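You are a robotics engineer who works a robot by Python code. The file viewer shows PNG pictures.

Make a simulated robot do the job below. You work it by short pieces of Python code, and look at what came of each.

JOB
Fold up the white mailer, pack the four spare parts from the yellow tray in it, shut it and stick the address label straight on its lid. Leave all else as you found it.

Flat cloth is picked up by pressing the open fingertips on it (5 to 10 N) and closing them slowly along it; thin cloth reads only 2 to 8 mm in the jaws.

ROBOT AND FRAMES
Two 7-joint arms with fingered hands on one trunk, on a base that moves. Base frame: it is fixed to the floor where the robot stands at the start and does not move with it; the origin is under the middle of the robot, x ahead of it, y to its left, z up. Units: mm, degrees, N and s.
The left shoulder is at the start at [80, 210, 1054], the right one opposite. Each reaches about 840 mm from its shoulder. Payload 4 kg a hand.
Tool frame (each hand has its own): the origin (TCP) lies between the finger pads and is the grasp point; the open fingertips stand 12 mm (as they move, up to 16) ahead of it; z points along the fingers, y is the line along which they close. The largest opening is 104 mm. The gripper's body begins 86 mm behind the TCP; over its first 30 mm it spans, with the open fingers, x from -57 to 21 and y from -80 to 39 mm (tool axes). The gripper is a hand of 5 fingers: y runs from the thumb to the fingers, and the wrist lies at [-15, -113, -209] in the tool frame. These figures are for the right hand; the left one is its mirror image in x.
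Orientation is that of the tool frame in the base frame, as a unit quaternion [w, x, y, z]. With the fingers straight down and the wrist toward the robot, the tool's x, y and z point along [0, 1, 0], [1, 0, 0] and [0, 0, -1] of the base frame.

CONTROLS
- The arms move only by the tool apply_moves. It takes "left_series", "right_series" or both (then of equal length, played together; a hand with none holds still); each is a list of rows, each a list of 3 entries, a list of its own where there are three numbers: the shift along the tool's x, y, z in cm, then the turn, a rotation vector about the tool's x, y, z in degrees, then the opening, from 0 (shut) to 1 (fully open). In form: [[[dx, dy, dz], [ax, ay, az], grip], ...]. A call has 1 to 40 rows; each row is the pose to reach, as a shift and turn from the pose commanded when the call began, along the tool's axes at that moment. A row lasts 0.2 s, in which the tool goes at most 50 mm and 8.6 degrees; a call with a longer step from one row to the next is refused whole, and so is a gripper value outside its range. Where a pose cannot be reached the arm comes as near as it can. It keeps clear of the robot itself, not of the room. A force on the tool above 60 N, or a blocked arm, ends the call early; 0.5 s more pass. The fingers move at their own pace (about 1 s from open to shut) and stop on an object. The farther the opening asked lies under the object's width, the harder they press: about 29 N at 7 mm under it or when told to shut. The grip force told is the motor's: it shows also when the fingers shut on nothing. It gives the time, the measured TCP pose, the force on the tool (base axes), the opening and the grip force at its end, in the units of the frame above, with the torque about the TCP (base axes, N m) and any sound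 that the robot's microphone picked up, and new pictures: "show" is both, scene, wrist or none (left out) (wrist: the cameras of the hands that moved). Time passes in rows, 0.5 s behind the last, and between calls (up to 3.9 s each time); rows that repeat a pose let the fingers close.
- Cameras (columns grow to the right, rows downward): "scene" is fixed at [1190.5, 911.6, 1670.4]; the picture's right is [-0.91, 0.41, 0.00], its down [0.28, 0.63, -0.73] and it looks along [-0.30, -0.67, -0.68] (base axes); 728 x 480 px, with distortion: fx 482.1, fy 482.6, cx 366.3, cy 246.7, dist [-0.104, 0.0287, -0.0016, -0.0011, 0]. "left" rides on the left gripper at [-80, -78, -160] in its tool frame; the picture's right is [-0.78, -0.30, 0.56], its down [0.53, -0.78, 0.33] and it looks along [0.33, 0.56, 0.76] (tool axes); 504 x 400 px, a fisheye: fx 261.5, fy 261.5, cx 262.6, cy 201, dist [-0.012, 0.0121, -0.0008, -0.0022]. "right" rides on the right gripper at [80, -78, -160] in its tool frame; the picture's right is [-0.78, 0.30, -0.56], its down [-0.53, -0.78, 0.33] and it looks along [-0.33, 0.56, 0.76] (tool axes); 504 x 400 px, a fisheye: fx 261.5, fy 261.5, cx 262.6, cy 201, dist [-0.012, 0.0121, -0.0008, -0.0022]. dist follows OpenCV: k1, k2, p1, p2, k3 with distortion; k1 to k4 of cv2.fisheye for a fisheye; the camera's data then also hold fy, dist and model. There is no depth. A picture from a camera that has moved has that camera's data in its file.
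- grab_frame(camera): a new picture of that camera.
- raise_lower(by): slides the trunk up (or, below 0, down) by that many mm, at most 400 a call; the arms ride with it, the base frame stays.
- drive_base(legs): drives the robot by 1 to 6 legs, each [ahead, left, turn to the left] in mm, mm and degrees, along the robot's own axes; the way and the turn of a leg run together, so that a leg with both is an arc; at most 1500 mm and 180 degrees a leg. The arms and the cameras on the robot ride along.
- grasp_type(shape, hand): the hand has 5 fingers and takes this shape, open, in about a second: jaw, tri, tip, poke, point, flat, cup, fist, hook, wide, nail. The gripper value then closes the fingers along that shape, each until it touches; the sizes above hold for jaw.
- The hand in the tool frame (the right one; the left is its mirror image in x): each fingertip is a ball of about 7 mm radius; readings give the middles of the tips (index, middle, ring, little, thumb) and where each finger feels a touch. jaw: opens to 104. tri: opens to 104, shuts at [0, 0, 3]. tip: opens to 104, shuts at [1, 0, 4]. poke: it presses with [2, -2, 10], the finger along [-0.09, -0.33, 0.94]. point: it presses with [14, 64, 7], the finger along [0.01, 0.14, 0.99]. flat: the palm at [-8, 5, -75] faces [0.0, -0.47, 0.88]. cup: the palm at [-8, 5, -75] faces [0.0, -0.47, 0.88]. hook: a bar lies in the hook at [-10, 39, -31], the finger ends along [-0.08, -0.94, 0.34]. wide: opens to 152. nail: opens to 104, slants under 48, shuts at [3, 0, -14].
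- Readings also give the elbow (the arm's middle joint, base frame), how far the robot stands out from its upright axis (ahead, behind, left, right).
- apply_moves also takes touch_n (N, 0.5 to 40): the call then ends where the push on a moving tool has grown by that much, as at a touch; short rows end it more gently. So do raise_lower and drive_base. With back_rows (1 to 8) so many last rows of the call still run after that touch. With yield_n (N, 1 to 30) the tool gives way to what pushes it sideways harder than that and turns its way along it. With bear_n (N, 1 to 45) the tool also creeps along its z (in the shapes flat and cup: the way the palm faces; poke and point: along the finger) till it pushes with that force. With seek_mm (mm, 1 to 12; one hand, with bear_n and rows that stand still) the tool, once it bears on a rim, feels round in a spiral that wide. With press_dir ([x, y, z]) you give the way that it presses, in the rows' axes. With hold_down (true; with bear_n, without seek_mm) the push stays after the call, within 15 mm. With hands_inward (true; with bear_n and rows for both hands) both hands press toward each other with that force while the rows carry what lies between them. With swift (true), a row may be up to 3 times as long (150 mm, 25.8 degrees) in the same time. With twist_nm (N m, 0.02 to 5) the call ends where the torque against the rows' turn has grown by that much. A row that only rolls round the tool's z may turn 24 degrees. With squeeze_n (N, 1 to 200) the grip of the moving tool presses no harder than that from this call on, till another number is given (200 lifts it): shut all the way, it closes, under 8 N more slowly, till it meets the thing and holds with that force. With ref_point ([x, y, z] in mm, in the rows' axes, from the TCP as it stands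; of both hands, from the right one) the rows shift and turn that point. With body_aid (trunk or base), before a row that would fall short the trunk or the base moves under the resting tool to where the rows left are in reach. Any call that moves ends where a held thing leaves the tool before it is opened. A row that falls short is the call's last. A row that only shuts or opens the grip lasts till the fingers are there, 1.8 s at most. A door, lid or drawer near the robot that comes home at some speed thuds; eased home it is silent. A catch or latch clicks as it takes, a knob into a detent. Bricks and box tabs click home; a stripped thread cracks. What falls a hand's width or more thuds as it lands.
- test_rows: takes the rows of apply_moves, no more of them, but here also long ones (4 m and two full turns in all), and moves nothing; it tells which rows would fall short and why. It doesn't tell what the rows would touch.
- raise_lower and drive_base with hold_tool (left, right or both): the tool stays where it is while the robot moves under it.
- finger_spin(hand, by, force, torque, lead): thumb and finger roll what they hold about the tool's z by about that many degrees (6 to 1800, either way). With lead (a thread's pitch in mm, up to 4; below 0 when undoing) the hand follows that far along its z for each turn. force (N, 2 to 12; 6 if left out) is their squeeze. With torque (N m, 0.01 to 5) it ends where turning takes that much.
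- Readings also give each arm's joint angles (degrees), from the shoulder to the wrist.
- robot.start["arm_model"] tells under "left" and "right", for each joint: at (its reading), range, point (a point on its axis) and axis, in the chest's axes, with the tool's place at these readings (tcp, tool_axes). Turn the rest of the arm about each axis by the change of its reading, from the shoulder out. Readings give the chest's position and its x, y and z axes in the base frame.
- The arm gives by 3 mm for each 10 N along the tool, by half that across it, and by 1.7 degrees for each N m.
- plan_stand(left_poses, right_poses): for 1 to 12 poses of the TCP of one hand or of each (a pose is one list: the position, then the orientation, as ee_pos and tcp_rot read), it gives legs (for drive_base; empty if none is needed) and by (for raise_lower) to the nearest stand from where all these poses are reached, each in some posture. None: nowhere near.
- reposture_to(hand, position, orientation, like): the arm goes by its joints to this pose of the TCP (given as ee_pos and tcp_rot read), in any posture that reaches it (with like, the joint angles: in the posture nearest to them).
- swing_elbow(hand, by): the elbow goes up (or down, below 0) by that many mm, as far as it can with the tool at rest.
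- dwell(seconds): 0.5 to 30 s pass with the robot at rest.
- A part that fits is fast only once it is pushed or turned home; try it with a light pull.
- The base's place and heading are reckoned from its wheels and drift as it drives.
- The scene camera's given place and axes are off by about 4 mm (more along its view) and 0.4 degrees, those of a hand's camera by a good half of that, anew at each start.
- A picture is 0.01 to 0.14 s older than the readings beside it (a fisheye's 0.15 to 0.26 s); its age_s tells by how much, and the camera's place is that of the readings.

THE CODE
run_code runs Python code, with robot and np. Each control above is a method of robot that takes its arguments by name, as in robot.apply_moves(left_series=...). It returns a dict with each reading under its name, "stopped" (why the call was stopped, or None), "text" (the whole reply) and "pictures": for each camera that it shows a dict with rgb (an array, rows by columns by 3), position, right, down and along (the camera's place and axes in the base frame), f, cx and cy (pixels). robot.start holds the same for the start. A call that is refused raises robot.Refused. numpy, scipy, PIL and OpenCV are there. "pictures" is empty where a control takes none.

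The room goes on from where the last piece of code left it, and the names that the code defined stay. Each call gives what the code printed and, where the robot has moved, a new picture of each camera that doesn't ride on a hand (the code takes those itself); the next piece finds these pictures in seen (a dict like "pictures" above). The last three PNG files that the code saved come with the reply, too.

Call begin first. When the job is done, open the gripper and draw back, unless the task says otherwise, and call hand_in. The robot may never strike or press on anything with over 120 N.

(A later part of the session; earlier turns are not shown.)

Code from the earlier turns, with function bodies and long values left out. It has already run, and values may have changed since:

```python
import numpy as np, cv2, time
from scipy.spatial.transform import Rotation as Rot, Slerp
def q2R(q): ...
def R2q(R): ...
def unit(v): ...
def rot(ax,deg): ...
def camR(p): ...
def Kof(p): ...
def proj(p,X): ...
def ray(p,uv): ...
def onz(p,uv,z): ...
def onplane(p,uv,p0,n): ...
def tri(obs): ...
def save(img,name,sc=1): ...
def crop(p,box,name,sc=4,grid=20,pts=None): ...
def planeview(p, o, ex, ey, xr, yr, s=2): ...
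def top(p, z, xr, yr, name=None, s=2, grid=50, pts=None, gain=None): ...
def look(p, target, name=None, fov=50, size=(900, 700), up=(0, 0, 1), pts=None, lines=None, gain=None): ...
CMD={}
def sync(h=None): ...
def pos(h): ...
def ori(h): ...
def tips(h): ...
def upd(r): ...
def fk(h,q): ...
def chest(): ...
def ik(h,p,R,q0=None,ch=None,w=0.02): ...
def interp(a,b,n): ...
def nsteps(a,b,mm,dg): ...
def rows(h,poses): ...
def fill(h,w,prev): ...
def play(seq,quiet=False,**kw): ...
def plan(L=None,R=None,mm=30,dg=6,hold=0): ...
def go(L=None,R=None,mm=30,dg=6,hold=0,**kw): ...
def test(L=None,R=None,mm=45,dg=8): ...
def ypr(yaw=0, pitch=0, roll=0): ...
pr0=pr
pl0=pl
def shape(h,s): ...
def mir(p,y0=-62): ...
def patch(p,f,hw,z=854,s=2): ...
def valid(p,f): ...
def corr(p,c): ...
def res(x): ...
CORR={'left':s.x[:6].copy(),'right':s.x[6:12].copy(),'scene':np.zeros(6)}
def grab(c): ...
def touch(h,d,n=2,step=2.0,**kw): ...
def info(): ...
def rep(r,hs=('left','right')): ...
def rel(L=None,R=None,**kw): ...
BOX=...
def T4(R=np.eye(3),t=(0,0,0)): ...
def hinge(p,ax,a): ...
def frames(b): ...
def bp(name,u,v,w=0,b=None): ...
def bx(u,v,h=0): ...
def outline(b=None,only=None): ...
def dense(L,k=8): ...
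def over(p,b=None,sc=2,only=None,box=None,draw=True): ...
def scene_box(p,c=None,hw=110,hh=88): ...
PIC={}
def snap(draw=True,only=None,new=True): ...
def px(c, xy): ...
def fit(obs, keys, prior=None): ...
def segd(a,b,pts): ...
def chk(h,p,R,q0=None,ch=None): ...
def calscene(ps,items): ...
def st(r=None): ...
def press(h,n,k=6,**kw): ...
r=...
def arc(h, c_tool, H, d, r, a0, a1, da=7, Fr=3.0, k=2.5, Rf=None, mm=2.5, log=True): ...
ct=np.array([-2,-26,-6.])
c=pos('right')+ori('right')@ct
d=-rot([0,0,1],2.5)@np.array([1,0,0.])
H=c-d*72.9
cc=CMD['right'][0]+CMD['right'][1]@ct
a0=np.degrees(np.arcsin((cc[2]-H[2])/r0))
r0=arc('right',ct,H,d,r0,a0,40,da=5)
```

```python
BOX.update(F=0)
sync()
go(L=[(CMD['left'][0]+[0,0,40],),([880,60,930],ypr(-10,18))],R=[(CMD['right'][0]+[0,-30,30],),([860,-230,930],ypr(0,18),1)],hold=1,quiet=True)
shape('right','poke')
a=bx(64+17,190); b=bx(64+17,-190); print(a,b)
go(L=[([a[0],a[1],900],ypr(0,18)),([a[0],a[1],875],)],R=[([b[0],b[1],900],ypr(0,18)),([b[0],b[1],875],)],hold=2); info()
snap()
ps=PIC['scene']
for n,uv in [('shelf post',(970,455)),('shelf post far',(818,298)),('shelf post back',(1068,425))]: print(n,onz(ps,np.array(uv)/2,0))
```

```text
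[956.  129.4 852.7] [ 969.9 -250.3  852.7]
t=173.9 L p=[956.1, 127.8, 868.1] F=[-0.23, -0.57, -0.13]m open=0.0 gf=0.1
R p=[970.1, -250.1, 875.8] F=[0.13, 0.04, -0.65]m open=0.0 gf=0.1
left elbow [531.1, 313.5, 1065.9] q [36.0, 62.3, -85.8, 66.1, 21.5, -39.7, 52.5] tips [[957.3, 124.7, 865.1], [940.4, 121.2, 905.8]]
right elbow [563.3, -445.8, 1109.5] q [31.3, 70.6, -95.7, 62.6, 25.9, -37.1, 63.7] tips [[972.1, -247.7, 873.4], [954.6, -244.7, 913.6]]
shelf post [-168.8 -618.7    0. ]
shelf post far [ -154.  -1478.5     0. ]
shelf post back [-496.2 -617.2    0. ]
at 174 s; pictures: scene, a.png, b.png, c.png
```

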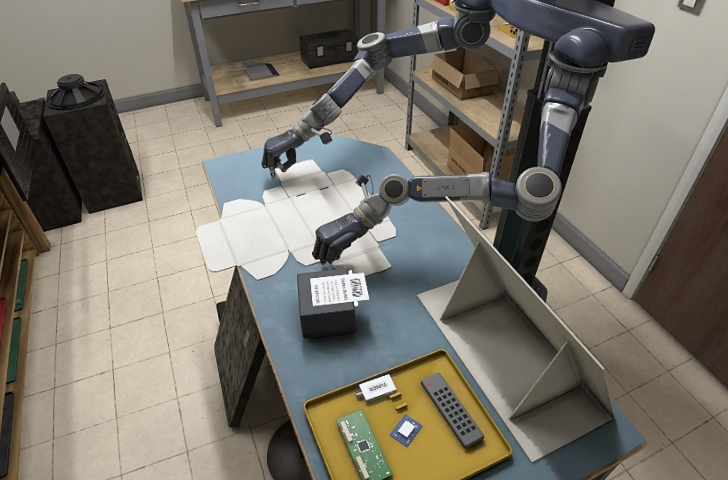

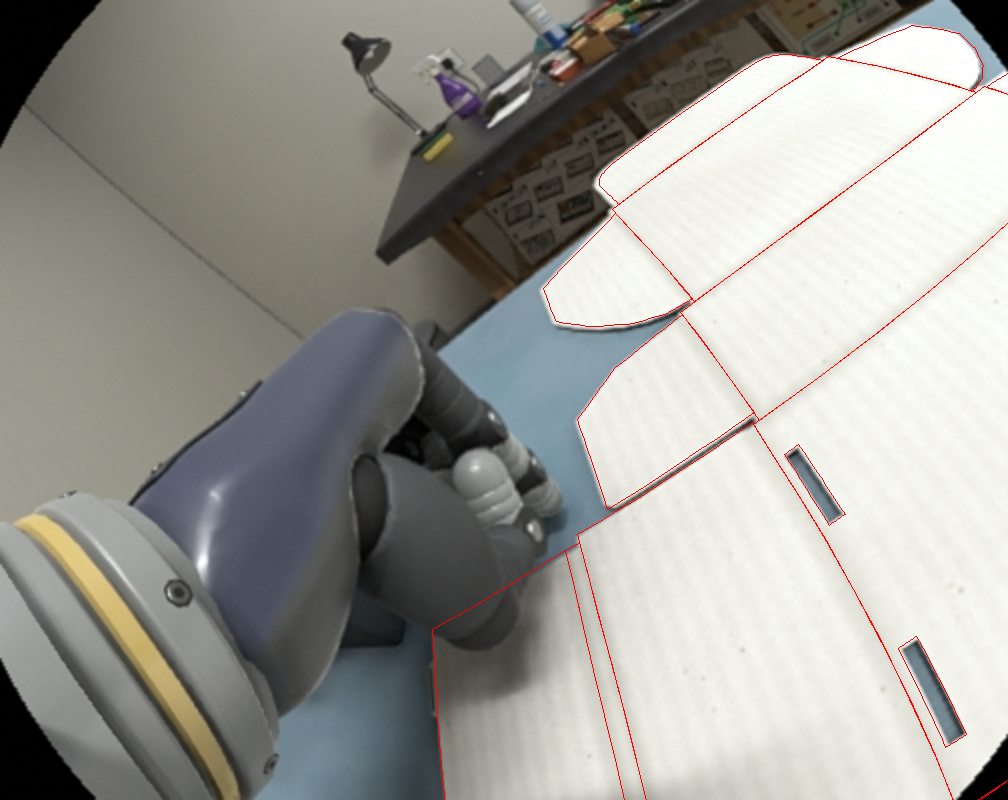

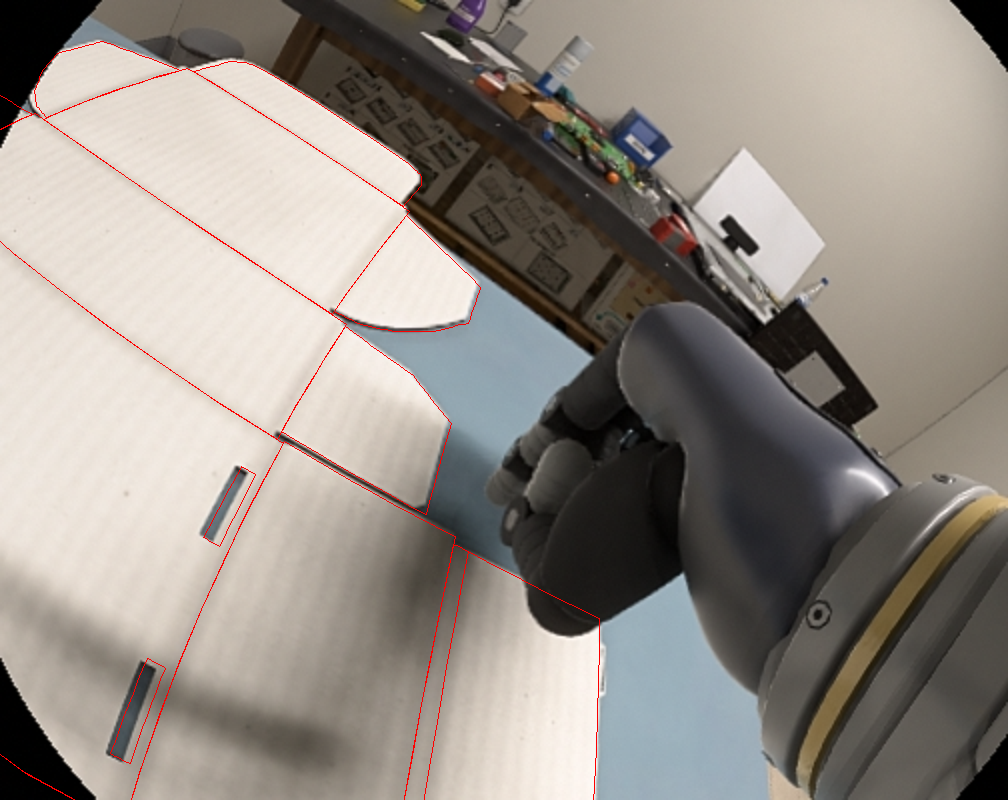

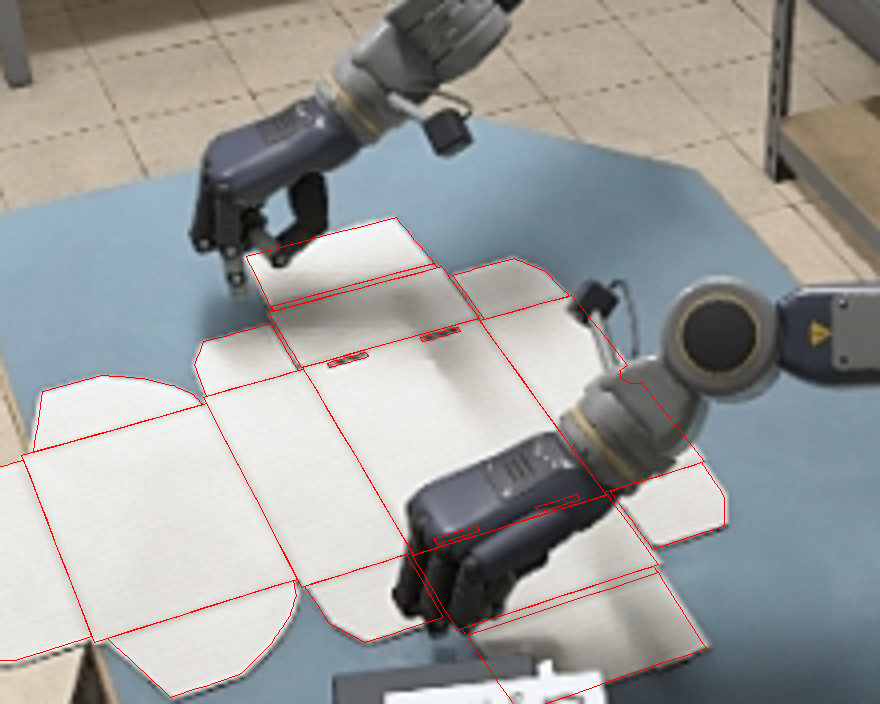

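```python
def play(seq,quiet=False,**kw):
    n=len(next(iter(seq.values()))); i=0
    while i<n:
        part={h:s[i:i+40] for h,s in seq.items()}
        r=upd(robot.apply_moves(**{h+'_series':rows(h,s) for h,s in part.items()},**kw))
        for h,s in part.items(): CMD[h]=list(s[-1])
        bad=r.get('stopped') or any(k in kw for k in('bear_n','yield_n'))
        for h in part:
            e=pos(h)-CMD[h][0]; dr=Rot.from_matrix(CMD[h][1].T@ori(h)).as_rotvec()
            F=np.linalg.norm(r.get(h+'_mean force',r[h+'_contact_force']))
            if bad or np.linalg.norm(e)>12:
                if not bad: print('!! short',h,e)
                sync(h)
            elif F<1.3 and not any(r.get(h+'_touch',[])):
                g=1 if np.linalg.norm(e)>3.5 else .25; CMD[h][0]=CMD[h][0]+g*e
                g=1 if np.degrees(np.linalg.norm(dr))>1.2 else .25; CMD[h][1]=CMD[h][1]@Rot.from_rotvec(g*dr).as_matrix()
        if r.get('stopped'):
            for h in('left','right'):
                if h not in part and np.linalg.norm(pos(h)-CMD[h][0])>1.5: sync(h)
            break
        i+=40
    if not quiet: rep(r,list(seq))
    return r
sync()
go(L=[([956,129,862],ypr(0,18))],R=[([968,-250,862],ypr(0,18))],mm=4,hold=2)
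go(L=[([950,129,CMD['left'][0][2]],)],R=[([962,-250,CMD['right'][0][2]],)],mm=2,hold=2,bear_n=3,press_dir=list(ypr(0,18).T@[0,0,-1]))
def pulld(d,mm=6):
    return go(L=[(CMD['left'][0]+d,)],R=[(CMD['right'][0]+d,)],mm=mm,bear_n=3,press_dir=list(ypr(0,18).T@[0,0,-1]))
pulld(np.array([-50,0,0.])); info()
BOX.update(x=882-45); snap()
```

```text
t=175.4 L p=[957.8, 130.3, 862.6] F=[-0.09, -0.02, 0.1]m open=0.0 gf=0.1
R p=[967.6, -249.7, 860.8] F=[-0.27, 0.02, 0.07]m open=0.0 gf=0.0
t=177.1 L p=[950.9, 127.5, 859.1] F=[0.68, -0.45, 3.2]m open=0.0 gf=0.0
R p=[963.0, -249.3, 858.9] F=[0.46, 1.34, 3.34]m open=0.0 gf=0.0
  left_touch: [[-5.1, 5.1, 11.1], None, None, None, None]
  right_touch: [[4.3, 6.4, 11.9], None, None, None, None]
t=179.4 L p=[900.5, 128.9, 857.7] F=[1.3, 0.3, 3.7] open=0.0 gf=0.0
R p=[914.0, -250.8, 858.7] F=[2.1, -0.8, 2.7] open=0.0 gf=0.0
  left_touch: [[-3.6, 5.1, 10.8], None, None, None, None]
  right_touch: [[5.4, -5.4, 6.5], None, None, None, None]
left elbow [488.7, 327.7, 1029.1] q [45.8, 54.9, -87.7, 80.0, 12.8, -44.5, 54.5] tips [[904.5, 126.4, 855.2], [884.4, 122.8, 895.4]]
right elbow [522.1, -471.7, 1076.8] q [40.2, 64.0, -96.4, 76.9, 14.3, -43.9, 68.1] tips [[910.6, -247.5, 856.7], [898.3, -245.1, 896.4]]
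at 179 s; pictures: scene, a.png, b.png, c.png
```

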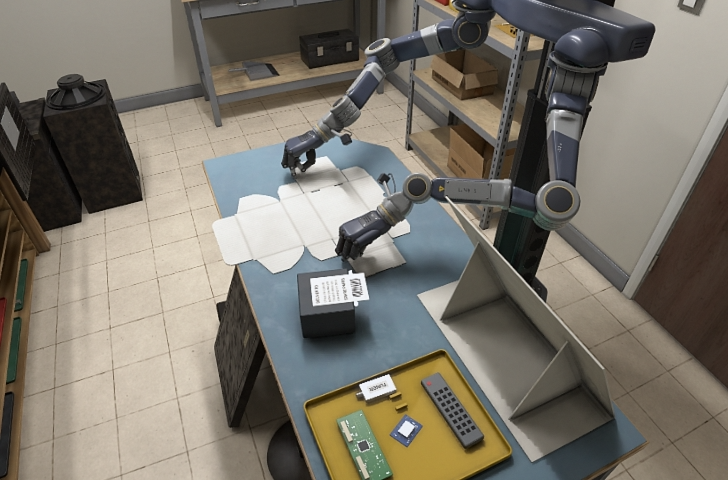

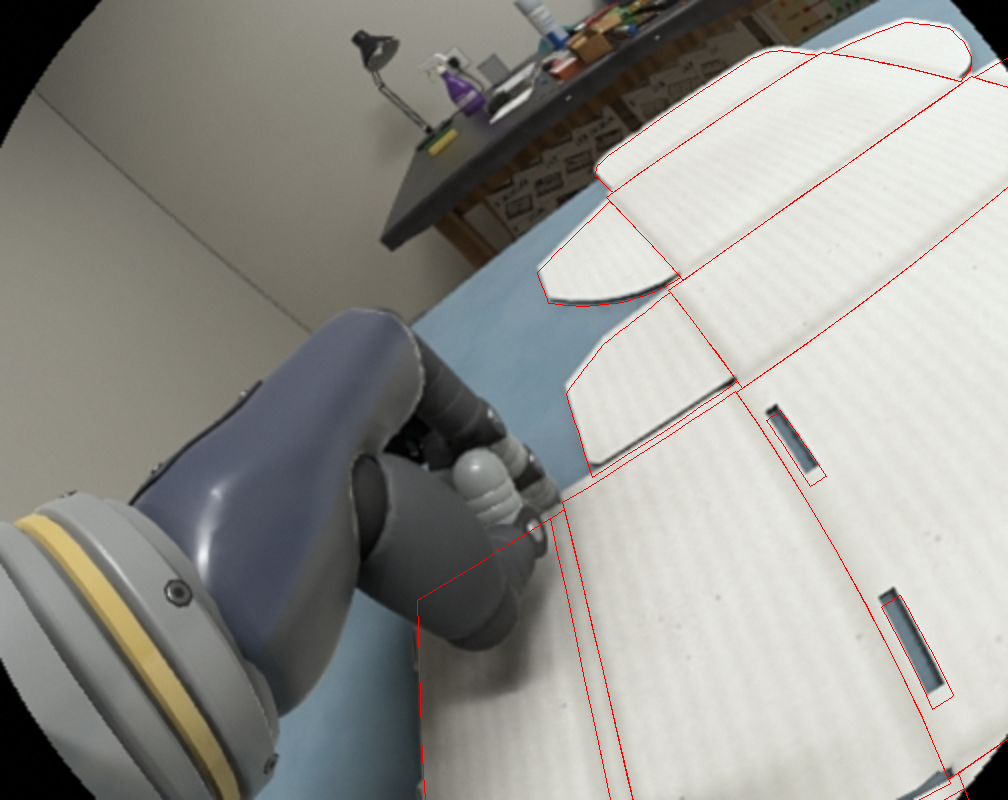

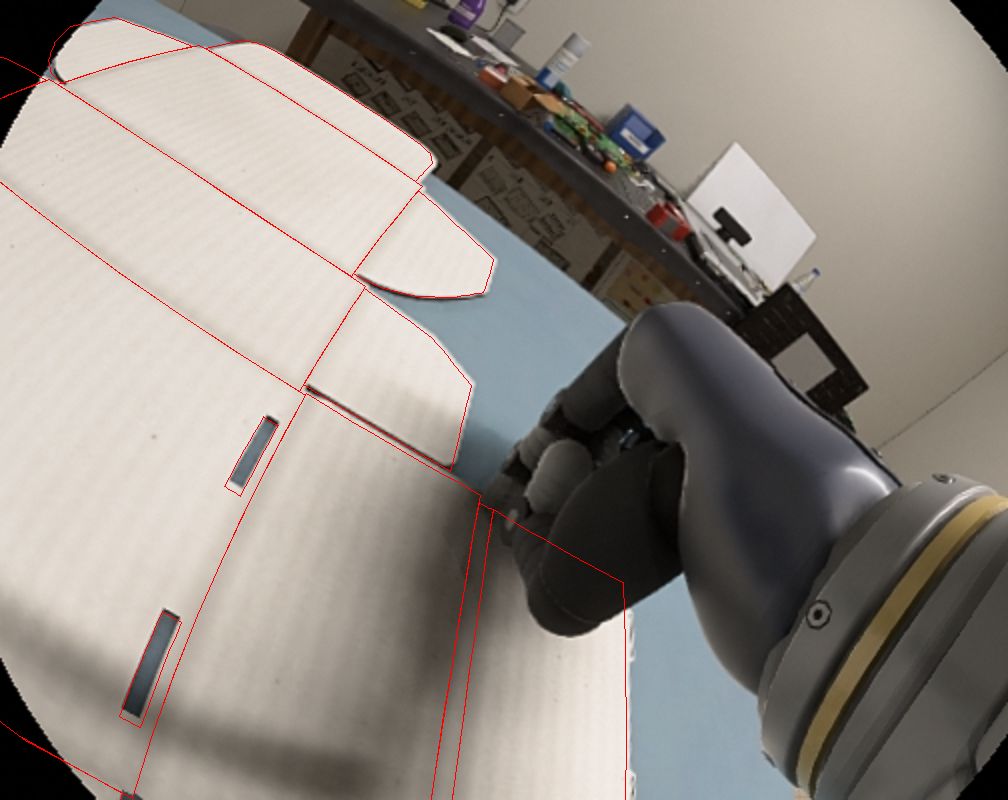

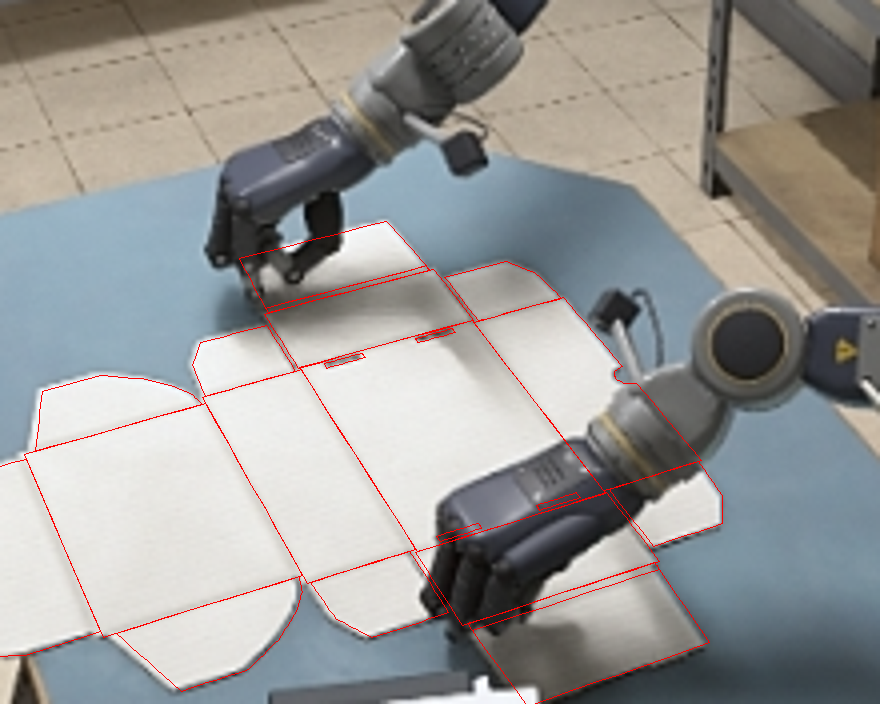

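```python
pulld(np.array([-90,0,0.])); pulld(np.array([-85,0,0.])); info()
go(L=[(CMD['left'][0]+[6,0,3],),(CMD['left'][0]+[6,-30,70],ypr(-10,8))],R=[(CMD['right'][0]+[6,0,3],),(CMD['right'][0]+[6,30,70],ypr(10,8))],mm=12,hold=2)
BOX.update(x=664); snap()
```

```text
t=182.9 L p=[811.5, 128.8, 858.3] F=[1.9, -0.2, 3.3] open=0.0 gf=0.1
R p=[823.0, -250.6, 860.2] F=[-0.3, 0.0, 5.5] open=0.0 gf=0.1
  left_touch: [[-3.5, 5.8, 10.5], None, None, None, None]
  right_touch: [[2.8, -7.5, 5.2], None, None, None, None]
t=186.4 L p=[724.9, 130.1, 860.4] F=[0.6, 0.1, 1.5] open=0.0 gf=0.1
R p=[737.2, -250.7, 861.2] F=[1.3, -0.4, 1.8] open=0.0 gf=0.0
  left_touch: [[-3.9, -10.4, 4.9], None, None, None, None]
  right_touch: [[3.2, 0.5, 9.4], None, None, None, None]
left elbow [331.7, 348.1, 988.7] q [84.5, 42.5, -115.0, 115.9, -3.6, -54.3, 53.5] tips [[716.9, 126.1, 857.6], [709.0, 124.0, 898.7]]
right elbow [396.7, -514.2, 1030.9] q [70.1, 52.2, -114.7, 114.0, -4.8, -59.2, 70.2] tips [[737.2, -248.3, 858.8], [721.6, -245.0, 898.9]]
t=188.9 L p=[731.7, 99.7, 929.2] F=[-0.32, 0.37, 0.02]m open=0.0 gf=0.0
R p=[744.6, -220.6, 930.7] F=[-0.11, 0.07, -0.06]m open=0.0 gf=0.0
at 189 s; pictures: scene, a.png, b.png, c.png
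```

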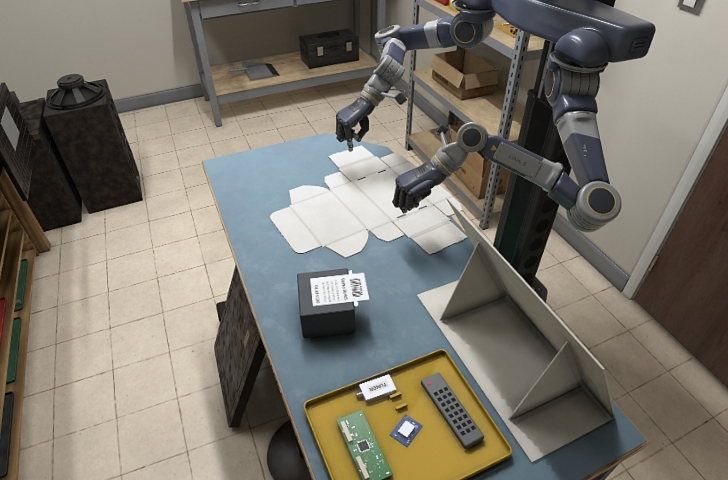

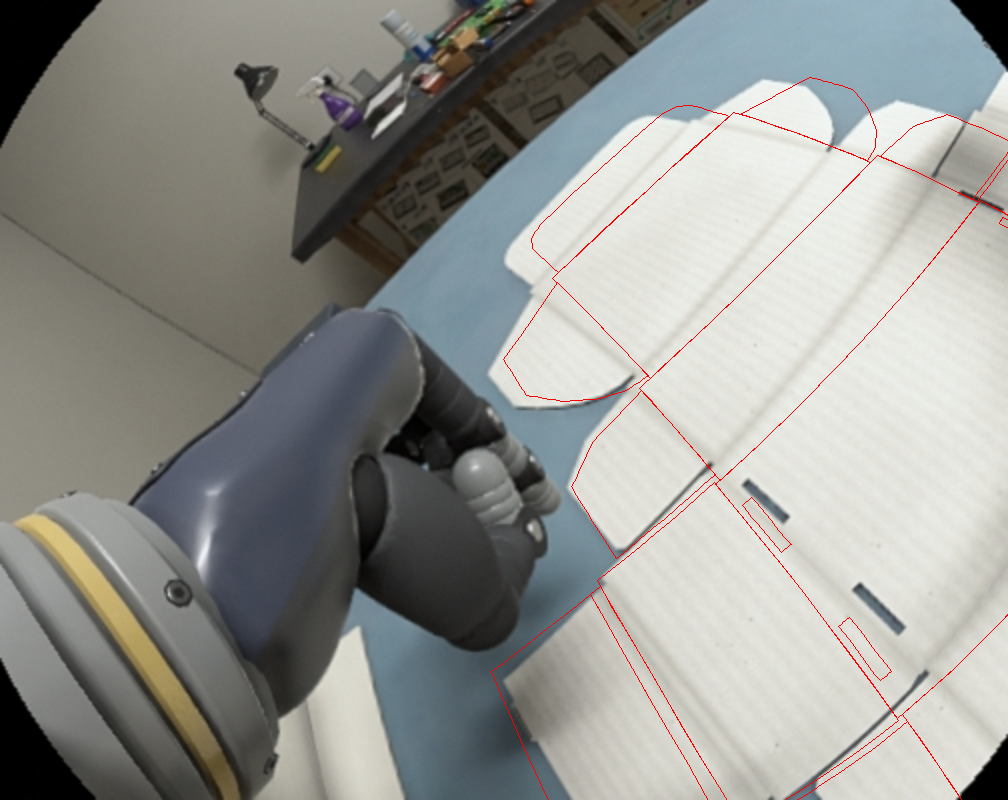

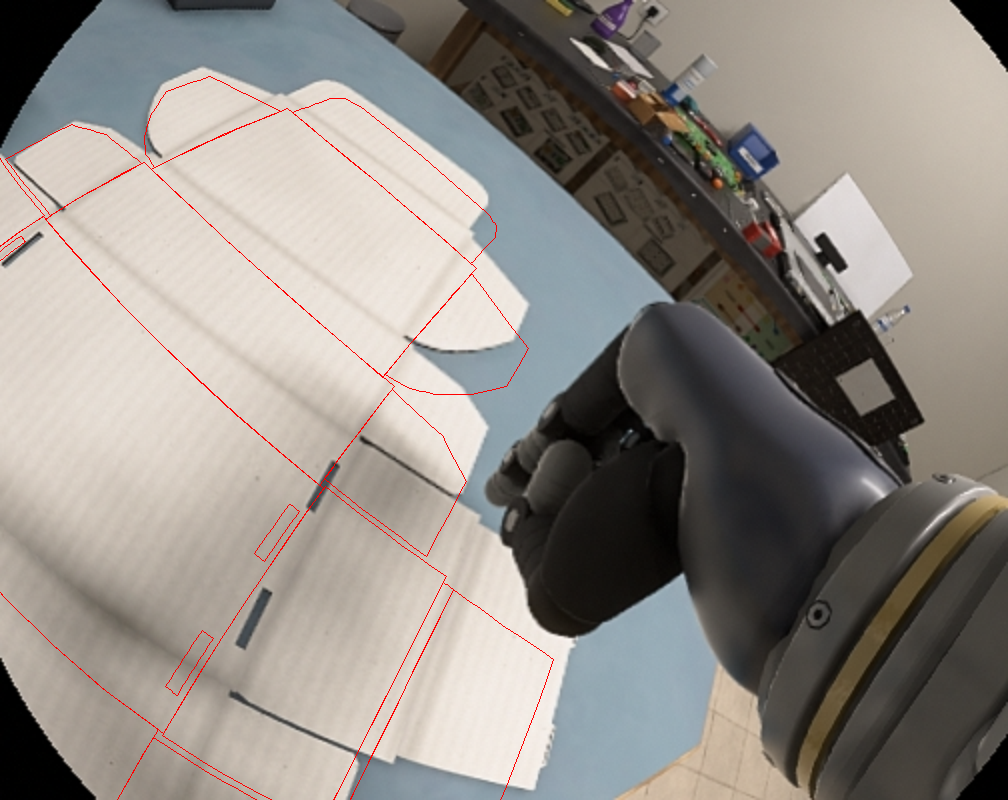

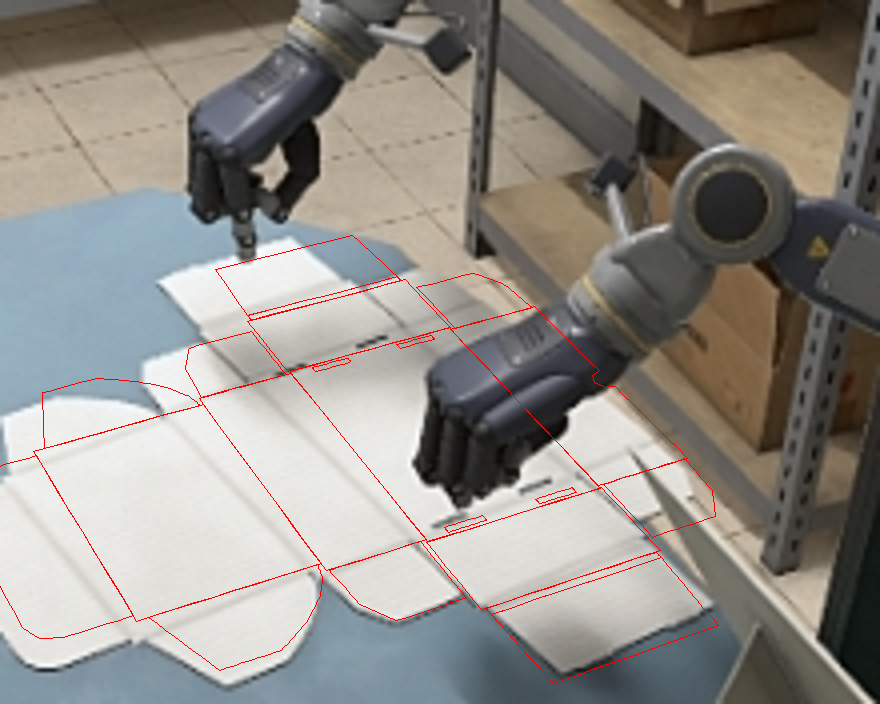

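```python
fit([('base',35,101.7,px('left',(766,500))),('base',-35,101.7,px('left',(879,608))),('base',35,-101.7,px('right',(323,486))),('base',-35,-101.7,px('right',(254,618)))],['x','y','yaw'])
print(bp('F',-139.5,105),bp('F',-139.5,-105),bp('F',-66.5,105),bp('F',-66.5,-105))
im=top(PIC['scene'],852,(480,1180),(-500,350),'a.png',s=1.3)
for p in (pl0,pr0):
    top(corr(p,CORR['left' if p is pl0 else 'right']),852,(500,900),(-500,350),'b.png' if p is pl0 else 'c.png',s=1.5)
```

```text
{'x': 684.9, 'y': -72.1, 'yaw': 8.6} res [0.7 0.2 0.3 0.5]
[531.3  10.9 852.7] [ 562.7 -196.8  852.7] [603.4  21.8 852.7] [ 634.8 -185.9  852.7]
at 189 s; pictures: a.png, b.png, c.png
```

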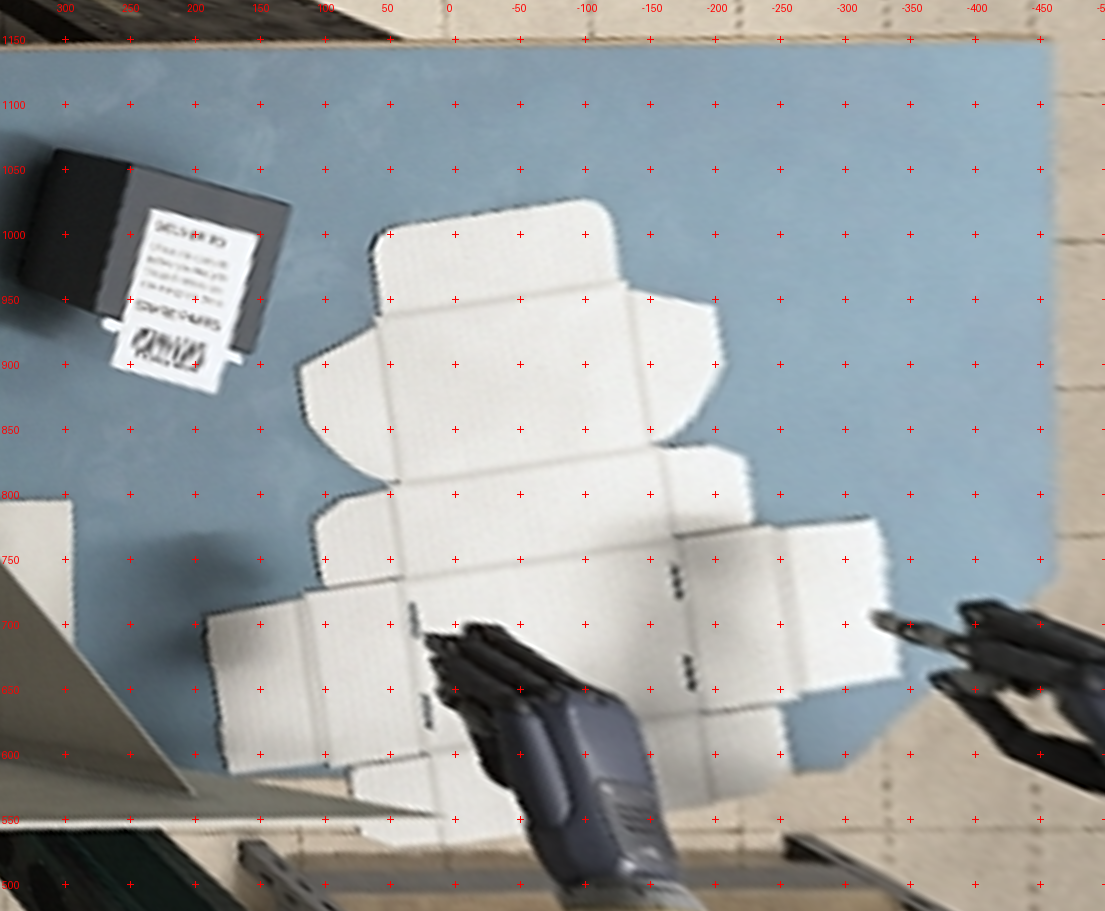

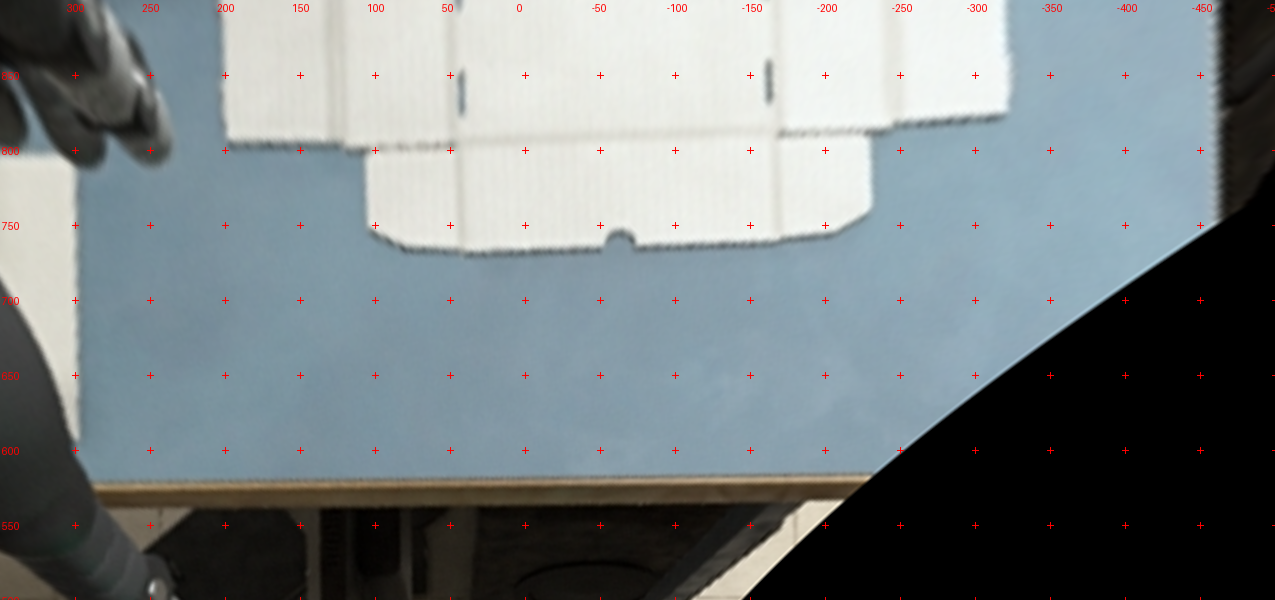

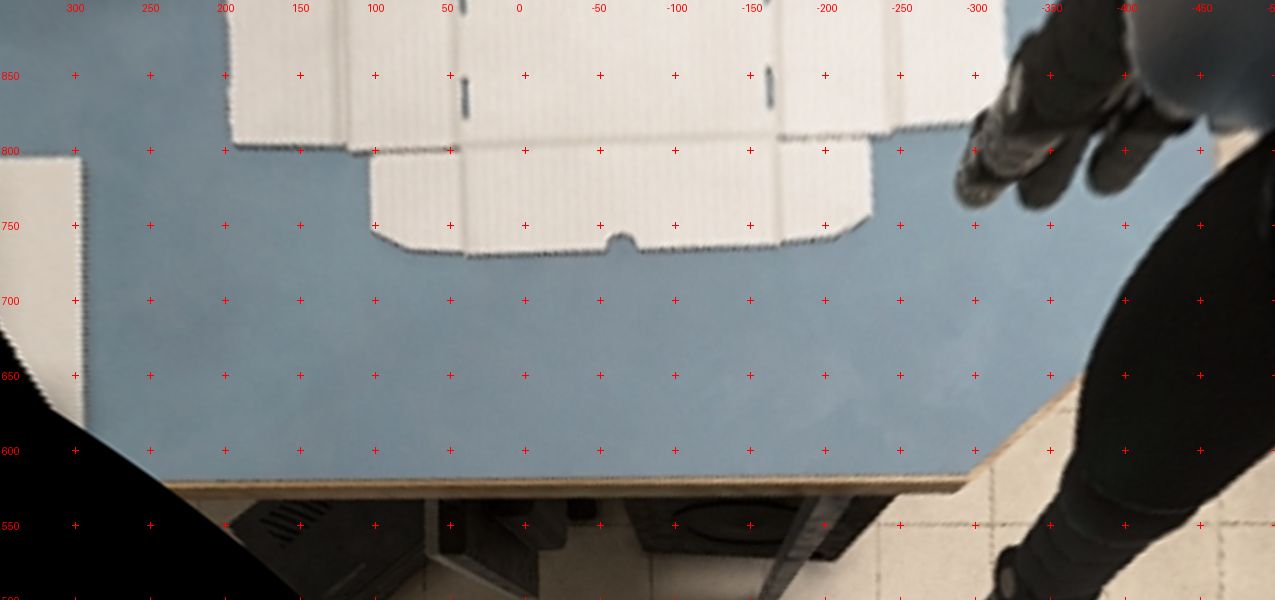

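```python
yb=BOX['yaw']
TH=np.array([1,-30.3,-13.5])
def wallpt(name,th,r,off,v=0):
    # ball centre on the outer side of a base wall folded by th
    c,s_=np.cos(np.radians(th)),np.sin(np.radians(th)); a=r*c+off*s_; h=r*s_-off*c
    return {'F':lambda:bx(-66.5-a,v,h),'B':lambda:bx(66.5+a,v,h),'SL':lambda:bx(v,107.5+a,h),'SR':lambda:bx(v,-107.5-a,h)}[name]()
for dx in (0,-80):
    c,C=chest(); ch=(c+[dx,0,0],C); print('dx',dx)
    chk('left',bx(10,30,9),ypr(yb-85,18),ch=ch)
    for th,pt in [(0,24),(90,10),(130,5)]:
        R=ypr(yb,pt); chk('right',wallpt('F',th,58,9,-30)-R@TH,R,ch=ch)
```

```text
dx 0
left q [ 54.  38. -82.  94.  80. -60. -53.] err 0.0 0.0 elbow [421. 298. 968.] wrist [ 664.  130. 1026.] board gap 93
right q [  46.   46. -140.  120.  -33.  -88.   97.] err 0.0 0.0 elbow [ 477. -453. 1005.] wrist [ 415. -159.  989.] board gap 460
right q [  36.   53. -105.  123.    5.  -90.   77.] err 0.0 0.0 elbow [ 516. -440. 1029.] wrist [ 503. -146. 1089.] board gap 438
right q [ 32.  58. -98. 114.  17. -84.  74.] err 0.0 0.0 elbow [ 537. -435. 1049.] wrist [ 557. -138. 1091.] board gap 412
dx -80
left q [ 36.  45. -67.  75.  86. -62. -60.] err 0.0 0.0 elbow [403. 274. 986.] wrist [ 664.  130. 1026.] board gap 104
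right q [  49.   45. -124.  113.  -25.  -73.   86.] err 0.0 0.0 elbow [ 382. -458.  999.] wrist [ 415. -159.  989.] board gap 460
right q [ 33.  60. -97. 110.  15. -78.  72.] err 0.0 0.0 elbow [ 457. -441. 1055.] wrist [ 502. -146. 1089.] board gap 438
right q [ 28.  64. -93.  99.  26. -73.  68.] err 0.0 0.0 elbow [ 479. -428. 1075.] wrist [ 557. -138. 1091.] board gap 412
at 189 s; pictures: none, as the robot has not moved
```

```python
shape('right','nail')
R=ypr(yb,24); p0=wallpt('F',0,58,12,-30)-R@TH; d=-rot([0,0,1],yb)@np.array([1,0,0.])
hp=bx(12,30,9)
go(R=[([600,-200,940],ypr(yb,15),.45),(p0+d*35+[0,0,60],R)],hold=1)
go(L=[(hp+[0,0,50],ypr(yb-85,20)),(hp+[0,0,3],)],R=[(p0+d*35,R)],mm=20,hold=2); info()
press('left',10,k=8)
snap()
```

```text
t=192.3 R p=[563.5, -120.1, 899.0] F=[-1.1, -0.2, 0.4] open=44.2 gf=0.0
t=195.7 L p=[692.3, -41.0, 863.7] F=[-0.1, 0.28, -1.26]m open=0.0 gf=0.2
R p=[565.3, -121.6, 840.6] F=[-0.36, -0.12, 0.16]m open=44.2 gf=0.1
left elbow [460.3, 356.3, 1043.6] q [54.8, 57.0, -100.1, 94.4, 99.8, -40.0, -54.8] tips [[691.4, -43.9, 861.9], [683.5, -26.5, 901.4]]
right elbow [504.7, -437.0, 1012.6] q [39.2, 47.4, -146.9, 122.9, -34.9, -98.4, 104.7] tips [[586.6, -117.4, 864.9], [531.2, -125.7, 840.3]]
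t=197.5 L p=[694.1, -40.6, 862.2] F=[-0.9, 0.72, 8.54]m open=0.0 gf=0.0
  left_still pressing with: 10
  left_touch: [[-5.1, 3.0, 11.5], None, None, None, None]
at 198 s; pictures: scene, a.png, b.png, c.png
```

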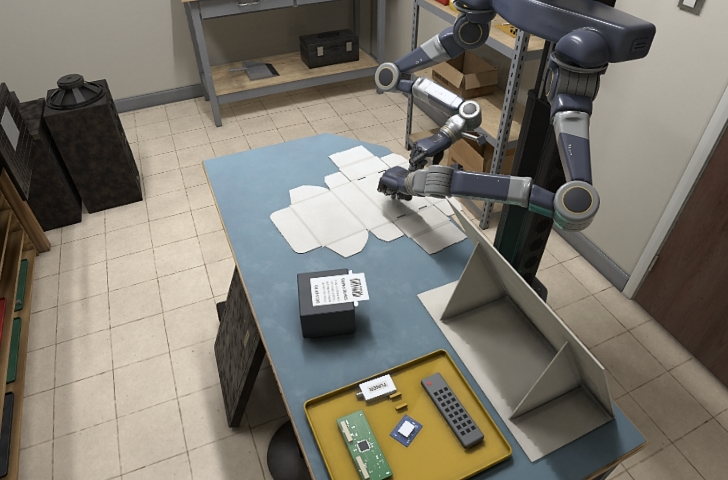

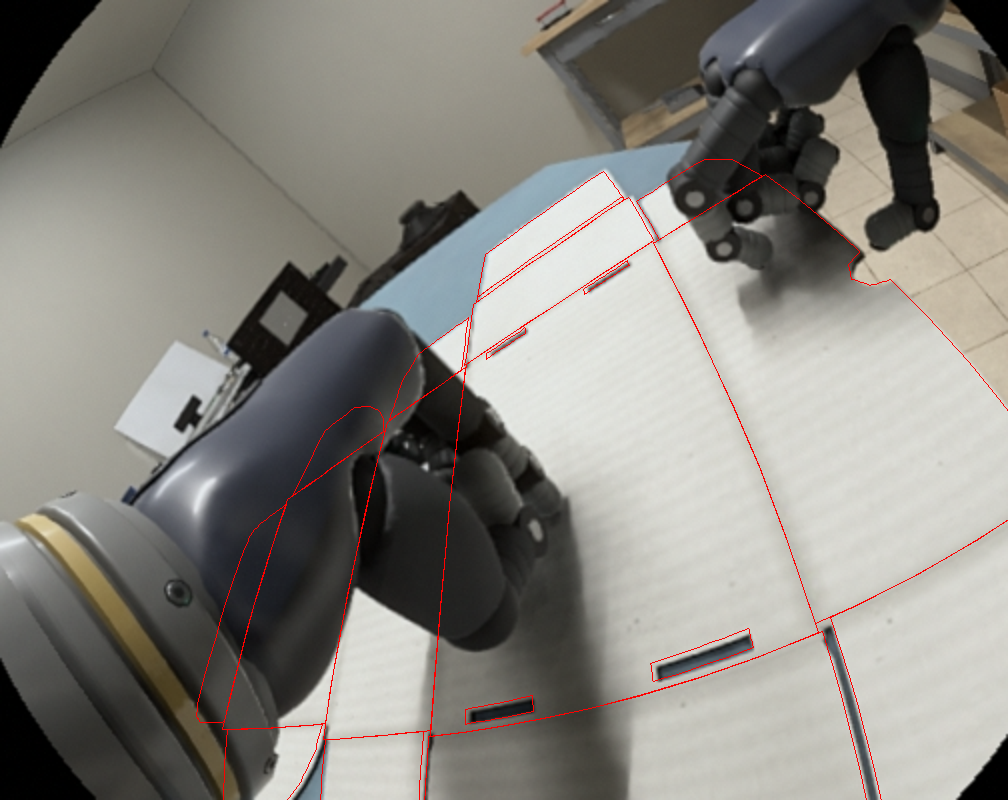

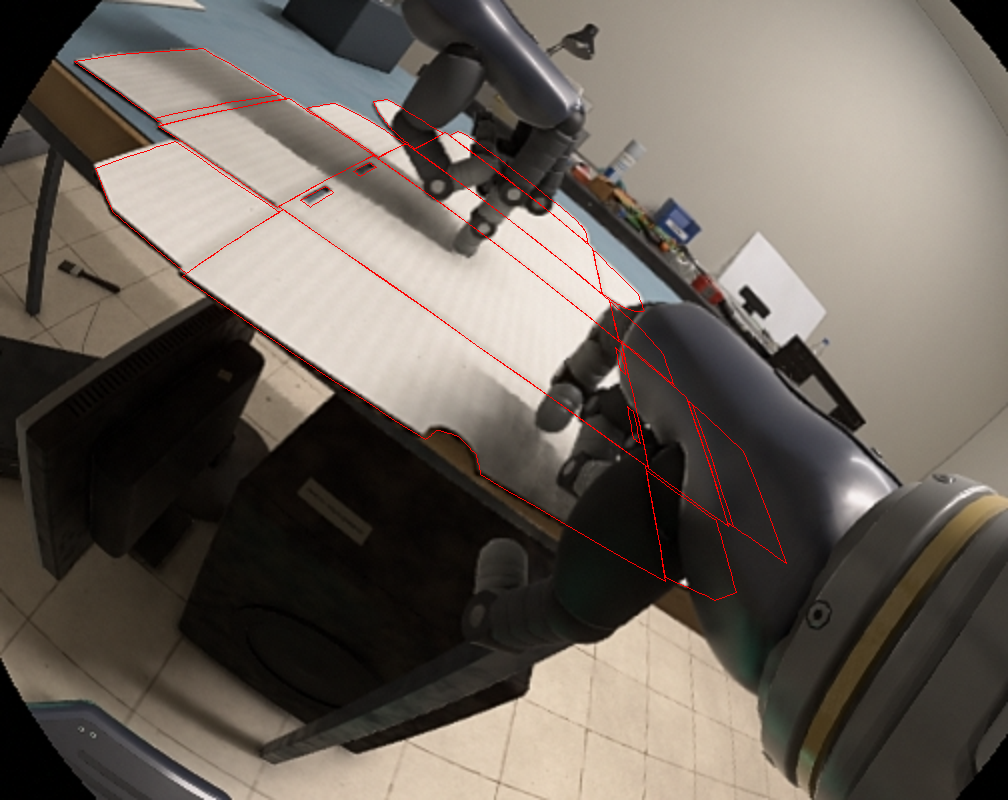

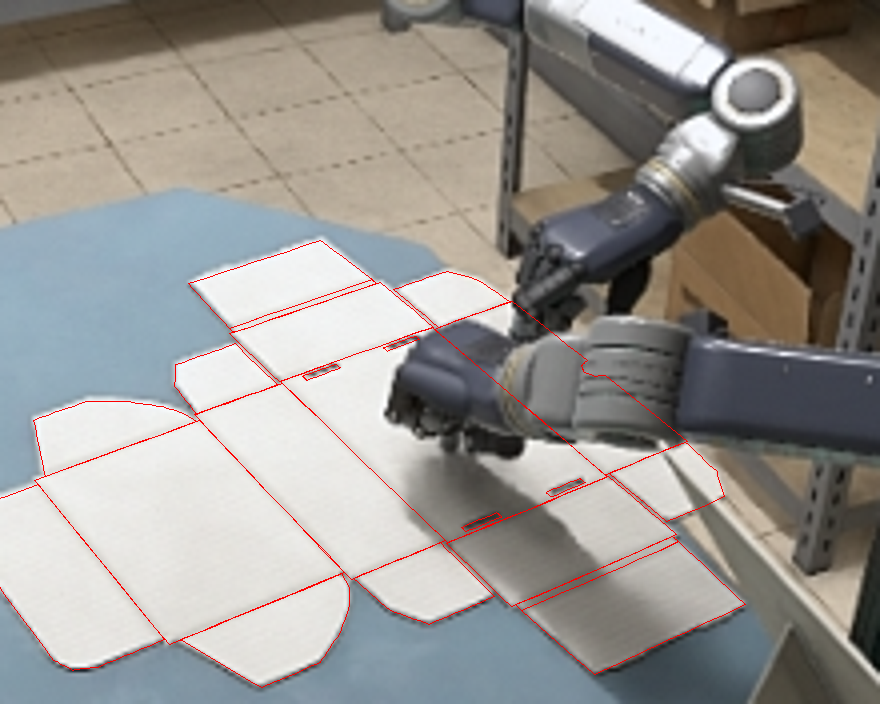

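```python
def sweep(h,fn,angs,mm=5,fmax=15,hold=2):
    o='left' if h=='right' else 'right'
    for a in angs:
        r=go(**{h[0].upper():[fn(a)]},mm=mm,hold=hold,quiet=True)
        F=np.array(r.get(h+'_mean force',r[h+'_contact_force']))
        print('a',a,'F',F,'|F| %.1f'%np.linalg.norm(F),'e',pos(h)-CMD[h][0],[(i,t) for i,t in enumerate(r.get(h+'_touch',[])) if t],'| o',r.get(o+'_mean force'),r['stopped'] or '')
        if r['stopped'] or np.linalg.norm(F)>fmax: return False
    return True
go(R=[(p0,)],mm=8,hold=1)
def fF(a):
    R=ypr(yb,np.interp(a,[0,40,90,130],[24,22,10,5])); return (wallpt('F',a,58,8.5,-30)-R@TH,R)
sweep('right',fF,[3,8,15,25,35,45,60,75,90])
BOX.update(F=90); snap()
```

```text
t=199.2 R p=[600.1, -117.4, 840.3] F=[0.7, 0.2, -0.6] open=44.2 gf=0.1
  left_still pressing with: 10
  left_touch: [[-4.9, 2.6, 11.1], None, None, None, None]
a 3 F [ 0.2  0.3 -1.3] |F| 1.3 e [-0.3  0.4 -0.9] [(4, [1.5, -27.8, -21.1])] | o [1.89, -3.94, 11.12] 
a 8 F [ 0.4  0.3 -2.3] |F| 2.3 e [-0.3 -0.3 -1.1] [(4, [0.8, -27.2, -19.7])] | o [1.1, -3.55, 11.2] 
a 15 F [-0.   1.2 -3.8] |F| 4.0 e [ 0.9 -1.1 -1. ] [(4, [1.0, -27.4, -18.9])] | o [2.53, -3.3, 11.06] 
a 25 F [-1.  -0.2 -4.5] |F| 4.6 e [-1.8  0.  -0.4] [(4, [1.8, -27.2, -19.5])] | o [-0.4, -1.15, 12.06] 
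a 35 F [-2.6 -0.9 -3.8] |F| 4.7 e [ 0.5 -0.3 -0.7] [(4, [1.0, -27.4, -18.3])] | o [-0.45, -0.46, 11.27] 
a 45 F [-2.9 -2.6 -3.5] |F| 5.2 e [-0.8  0.1 -0.1] [(4, [0.0, -27.3, -18.0])] | o [-0.4, 2.69, 10.5] 
a 60 F [-3.  -2.7 -3.4] |F| 5.3 e [ 0.5  0.2 -0.6] [(4, [0.6, -25.7, -17.3])] | o [0.06, 3.87, 9.55] 
a 75 F [-3.4 -2.4 -3.2] |F| 5.2 e [-1.4 -1.3 -1.3] [(4, [0.6, -26.1, -15.7])] | o [1.07, 1.41, 9.73] 
a 90 F [-3.9 -1.1 -2.8] |F| 4.9 e [-0.9 -0.3 -0.2] [(4, [2.3, -25.3, -13.6])] | o [2.52, -3.5, 9.05]
at 211 s; pictures: scene, a.png, b.png, c.png
```

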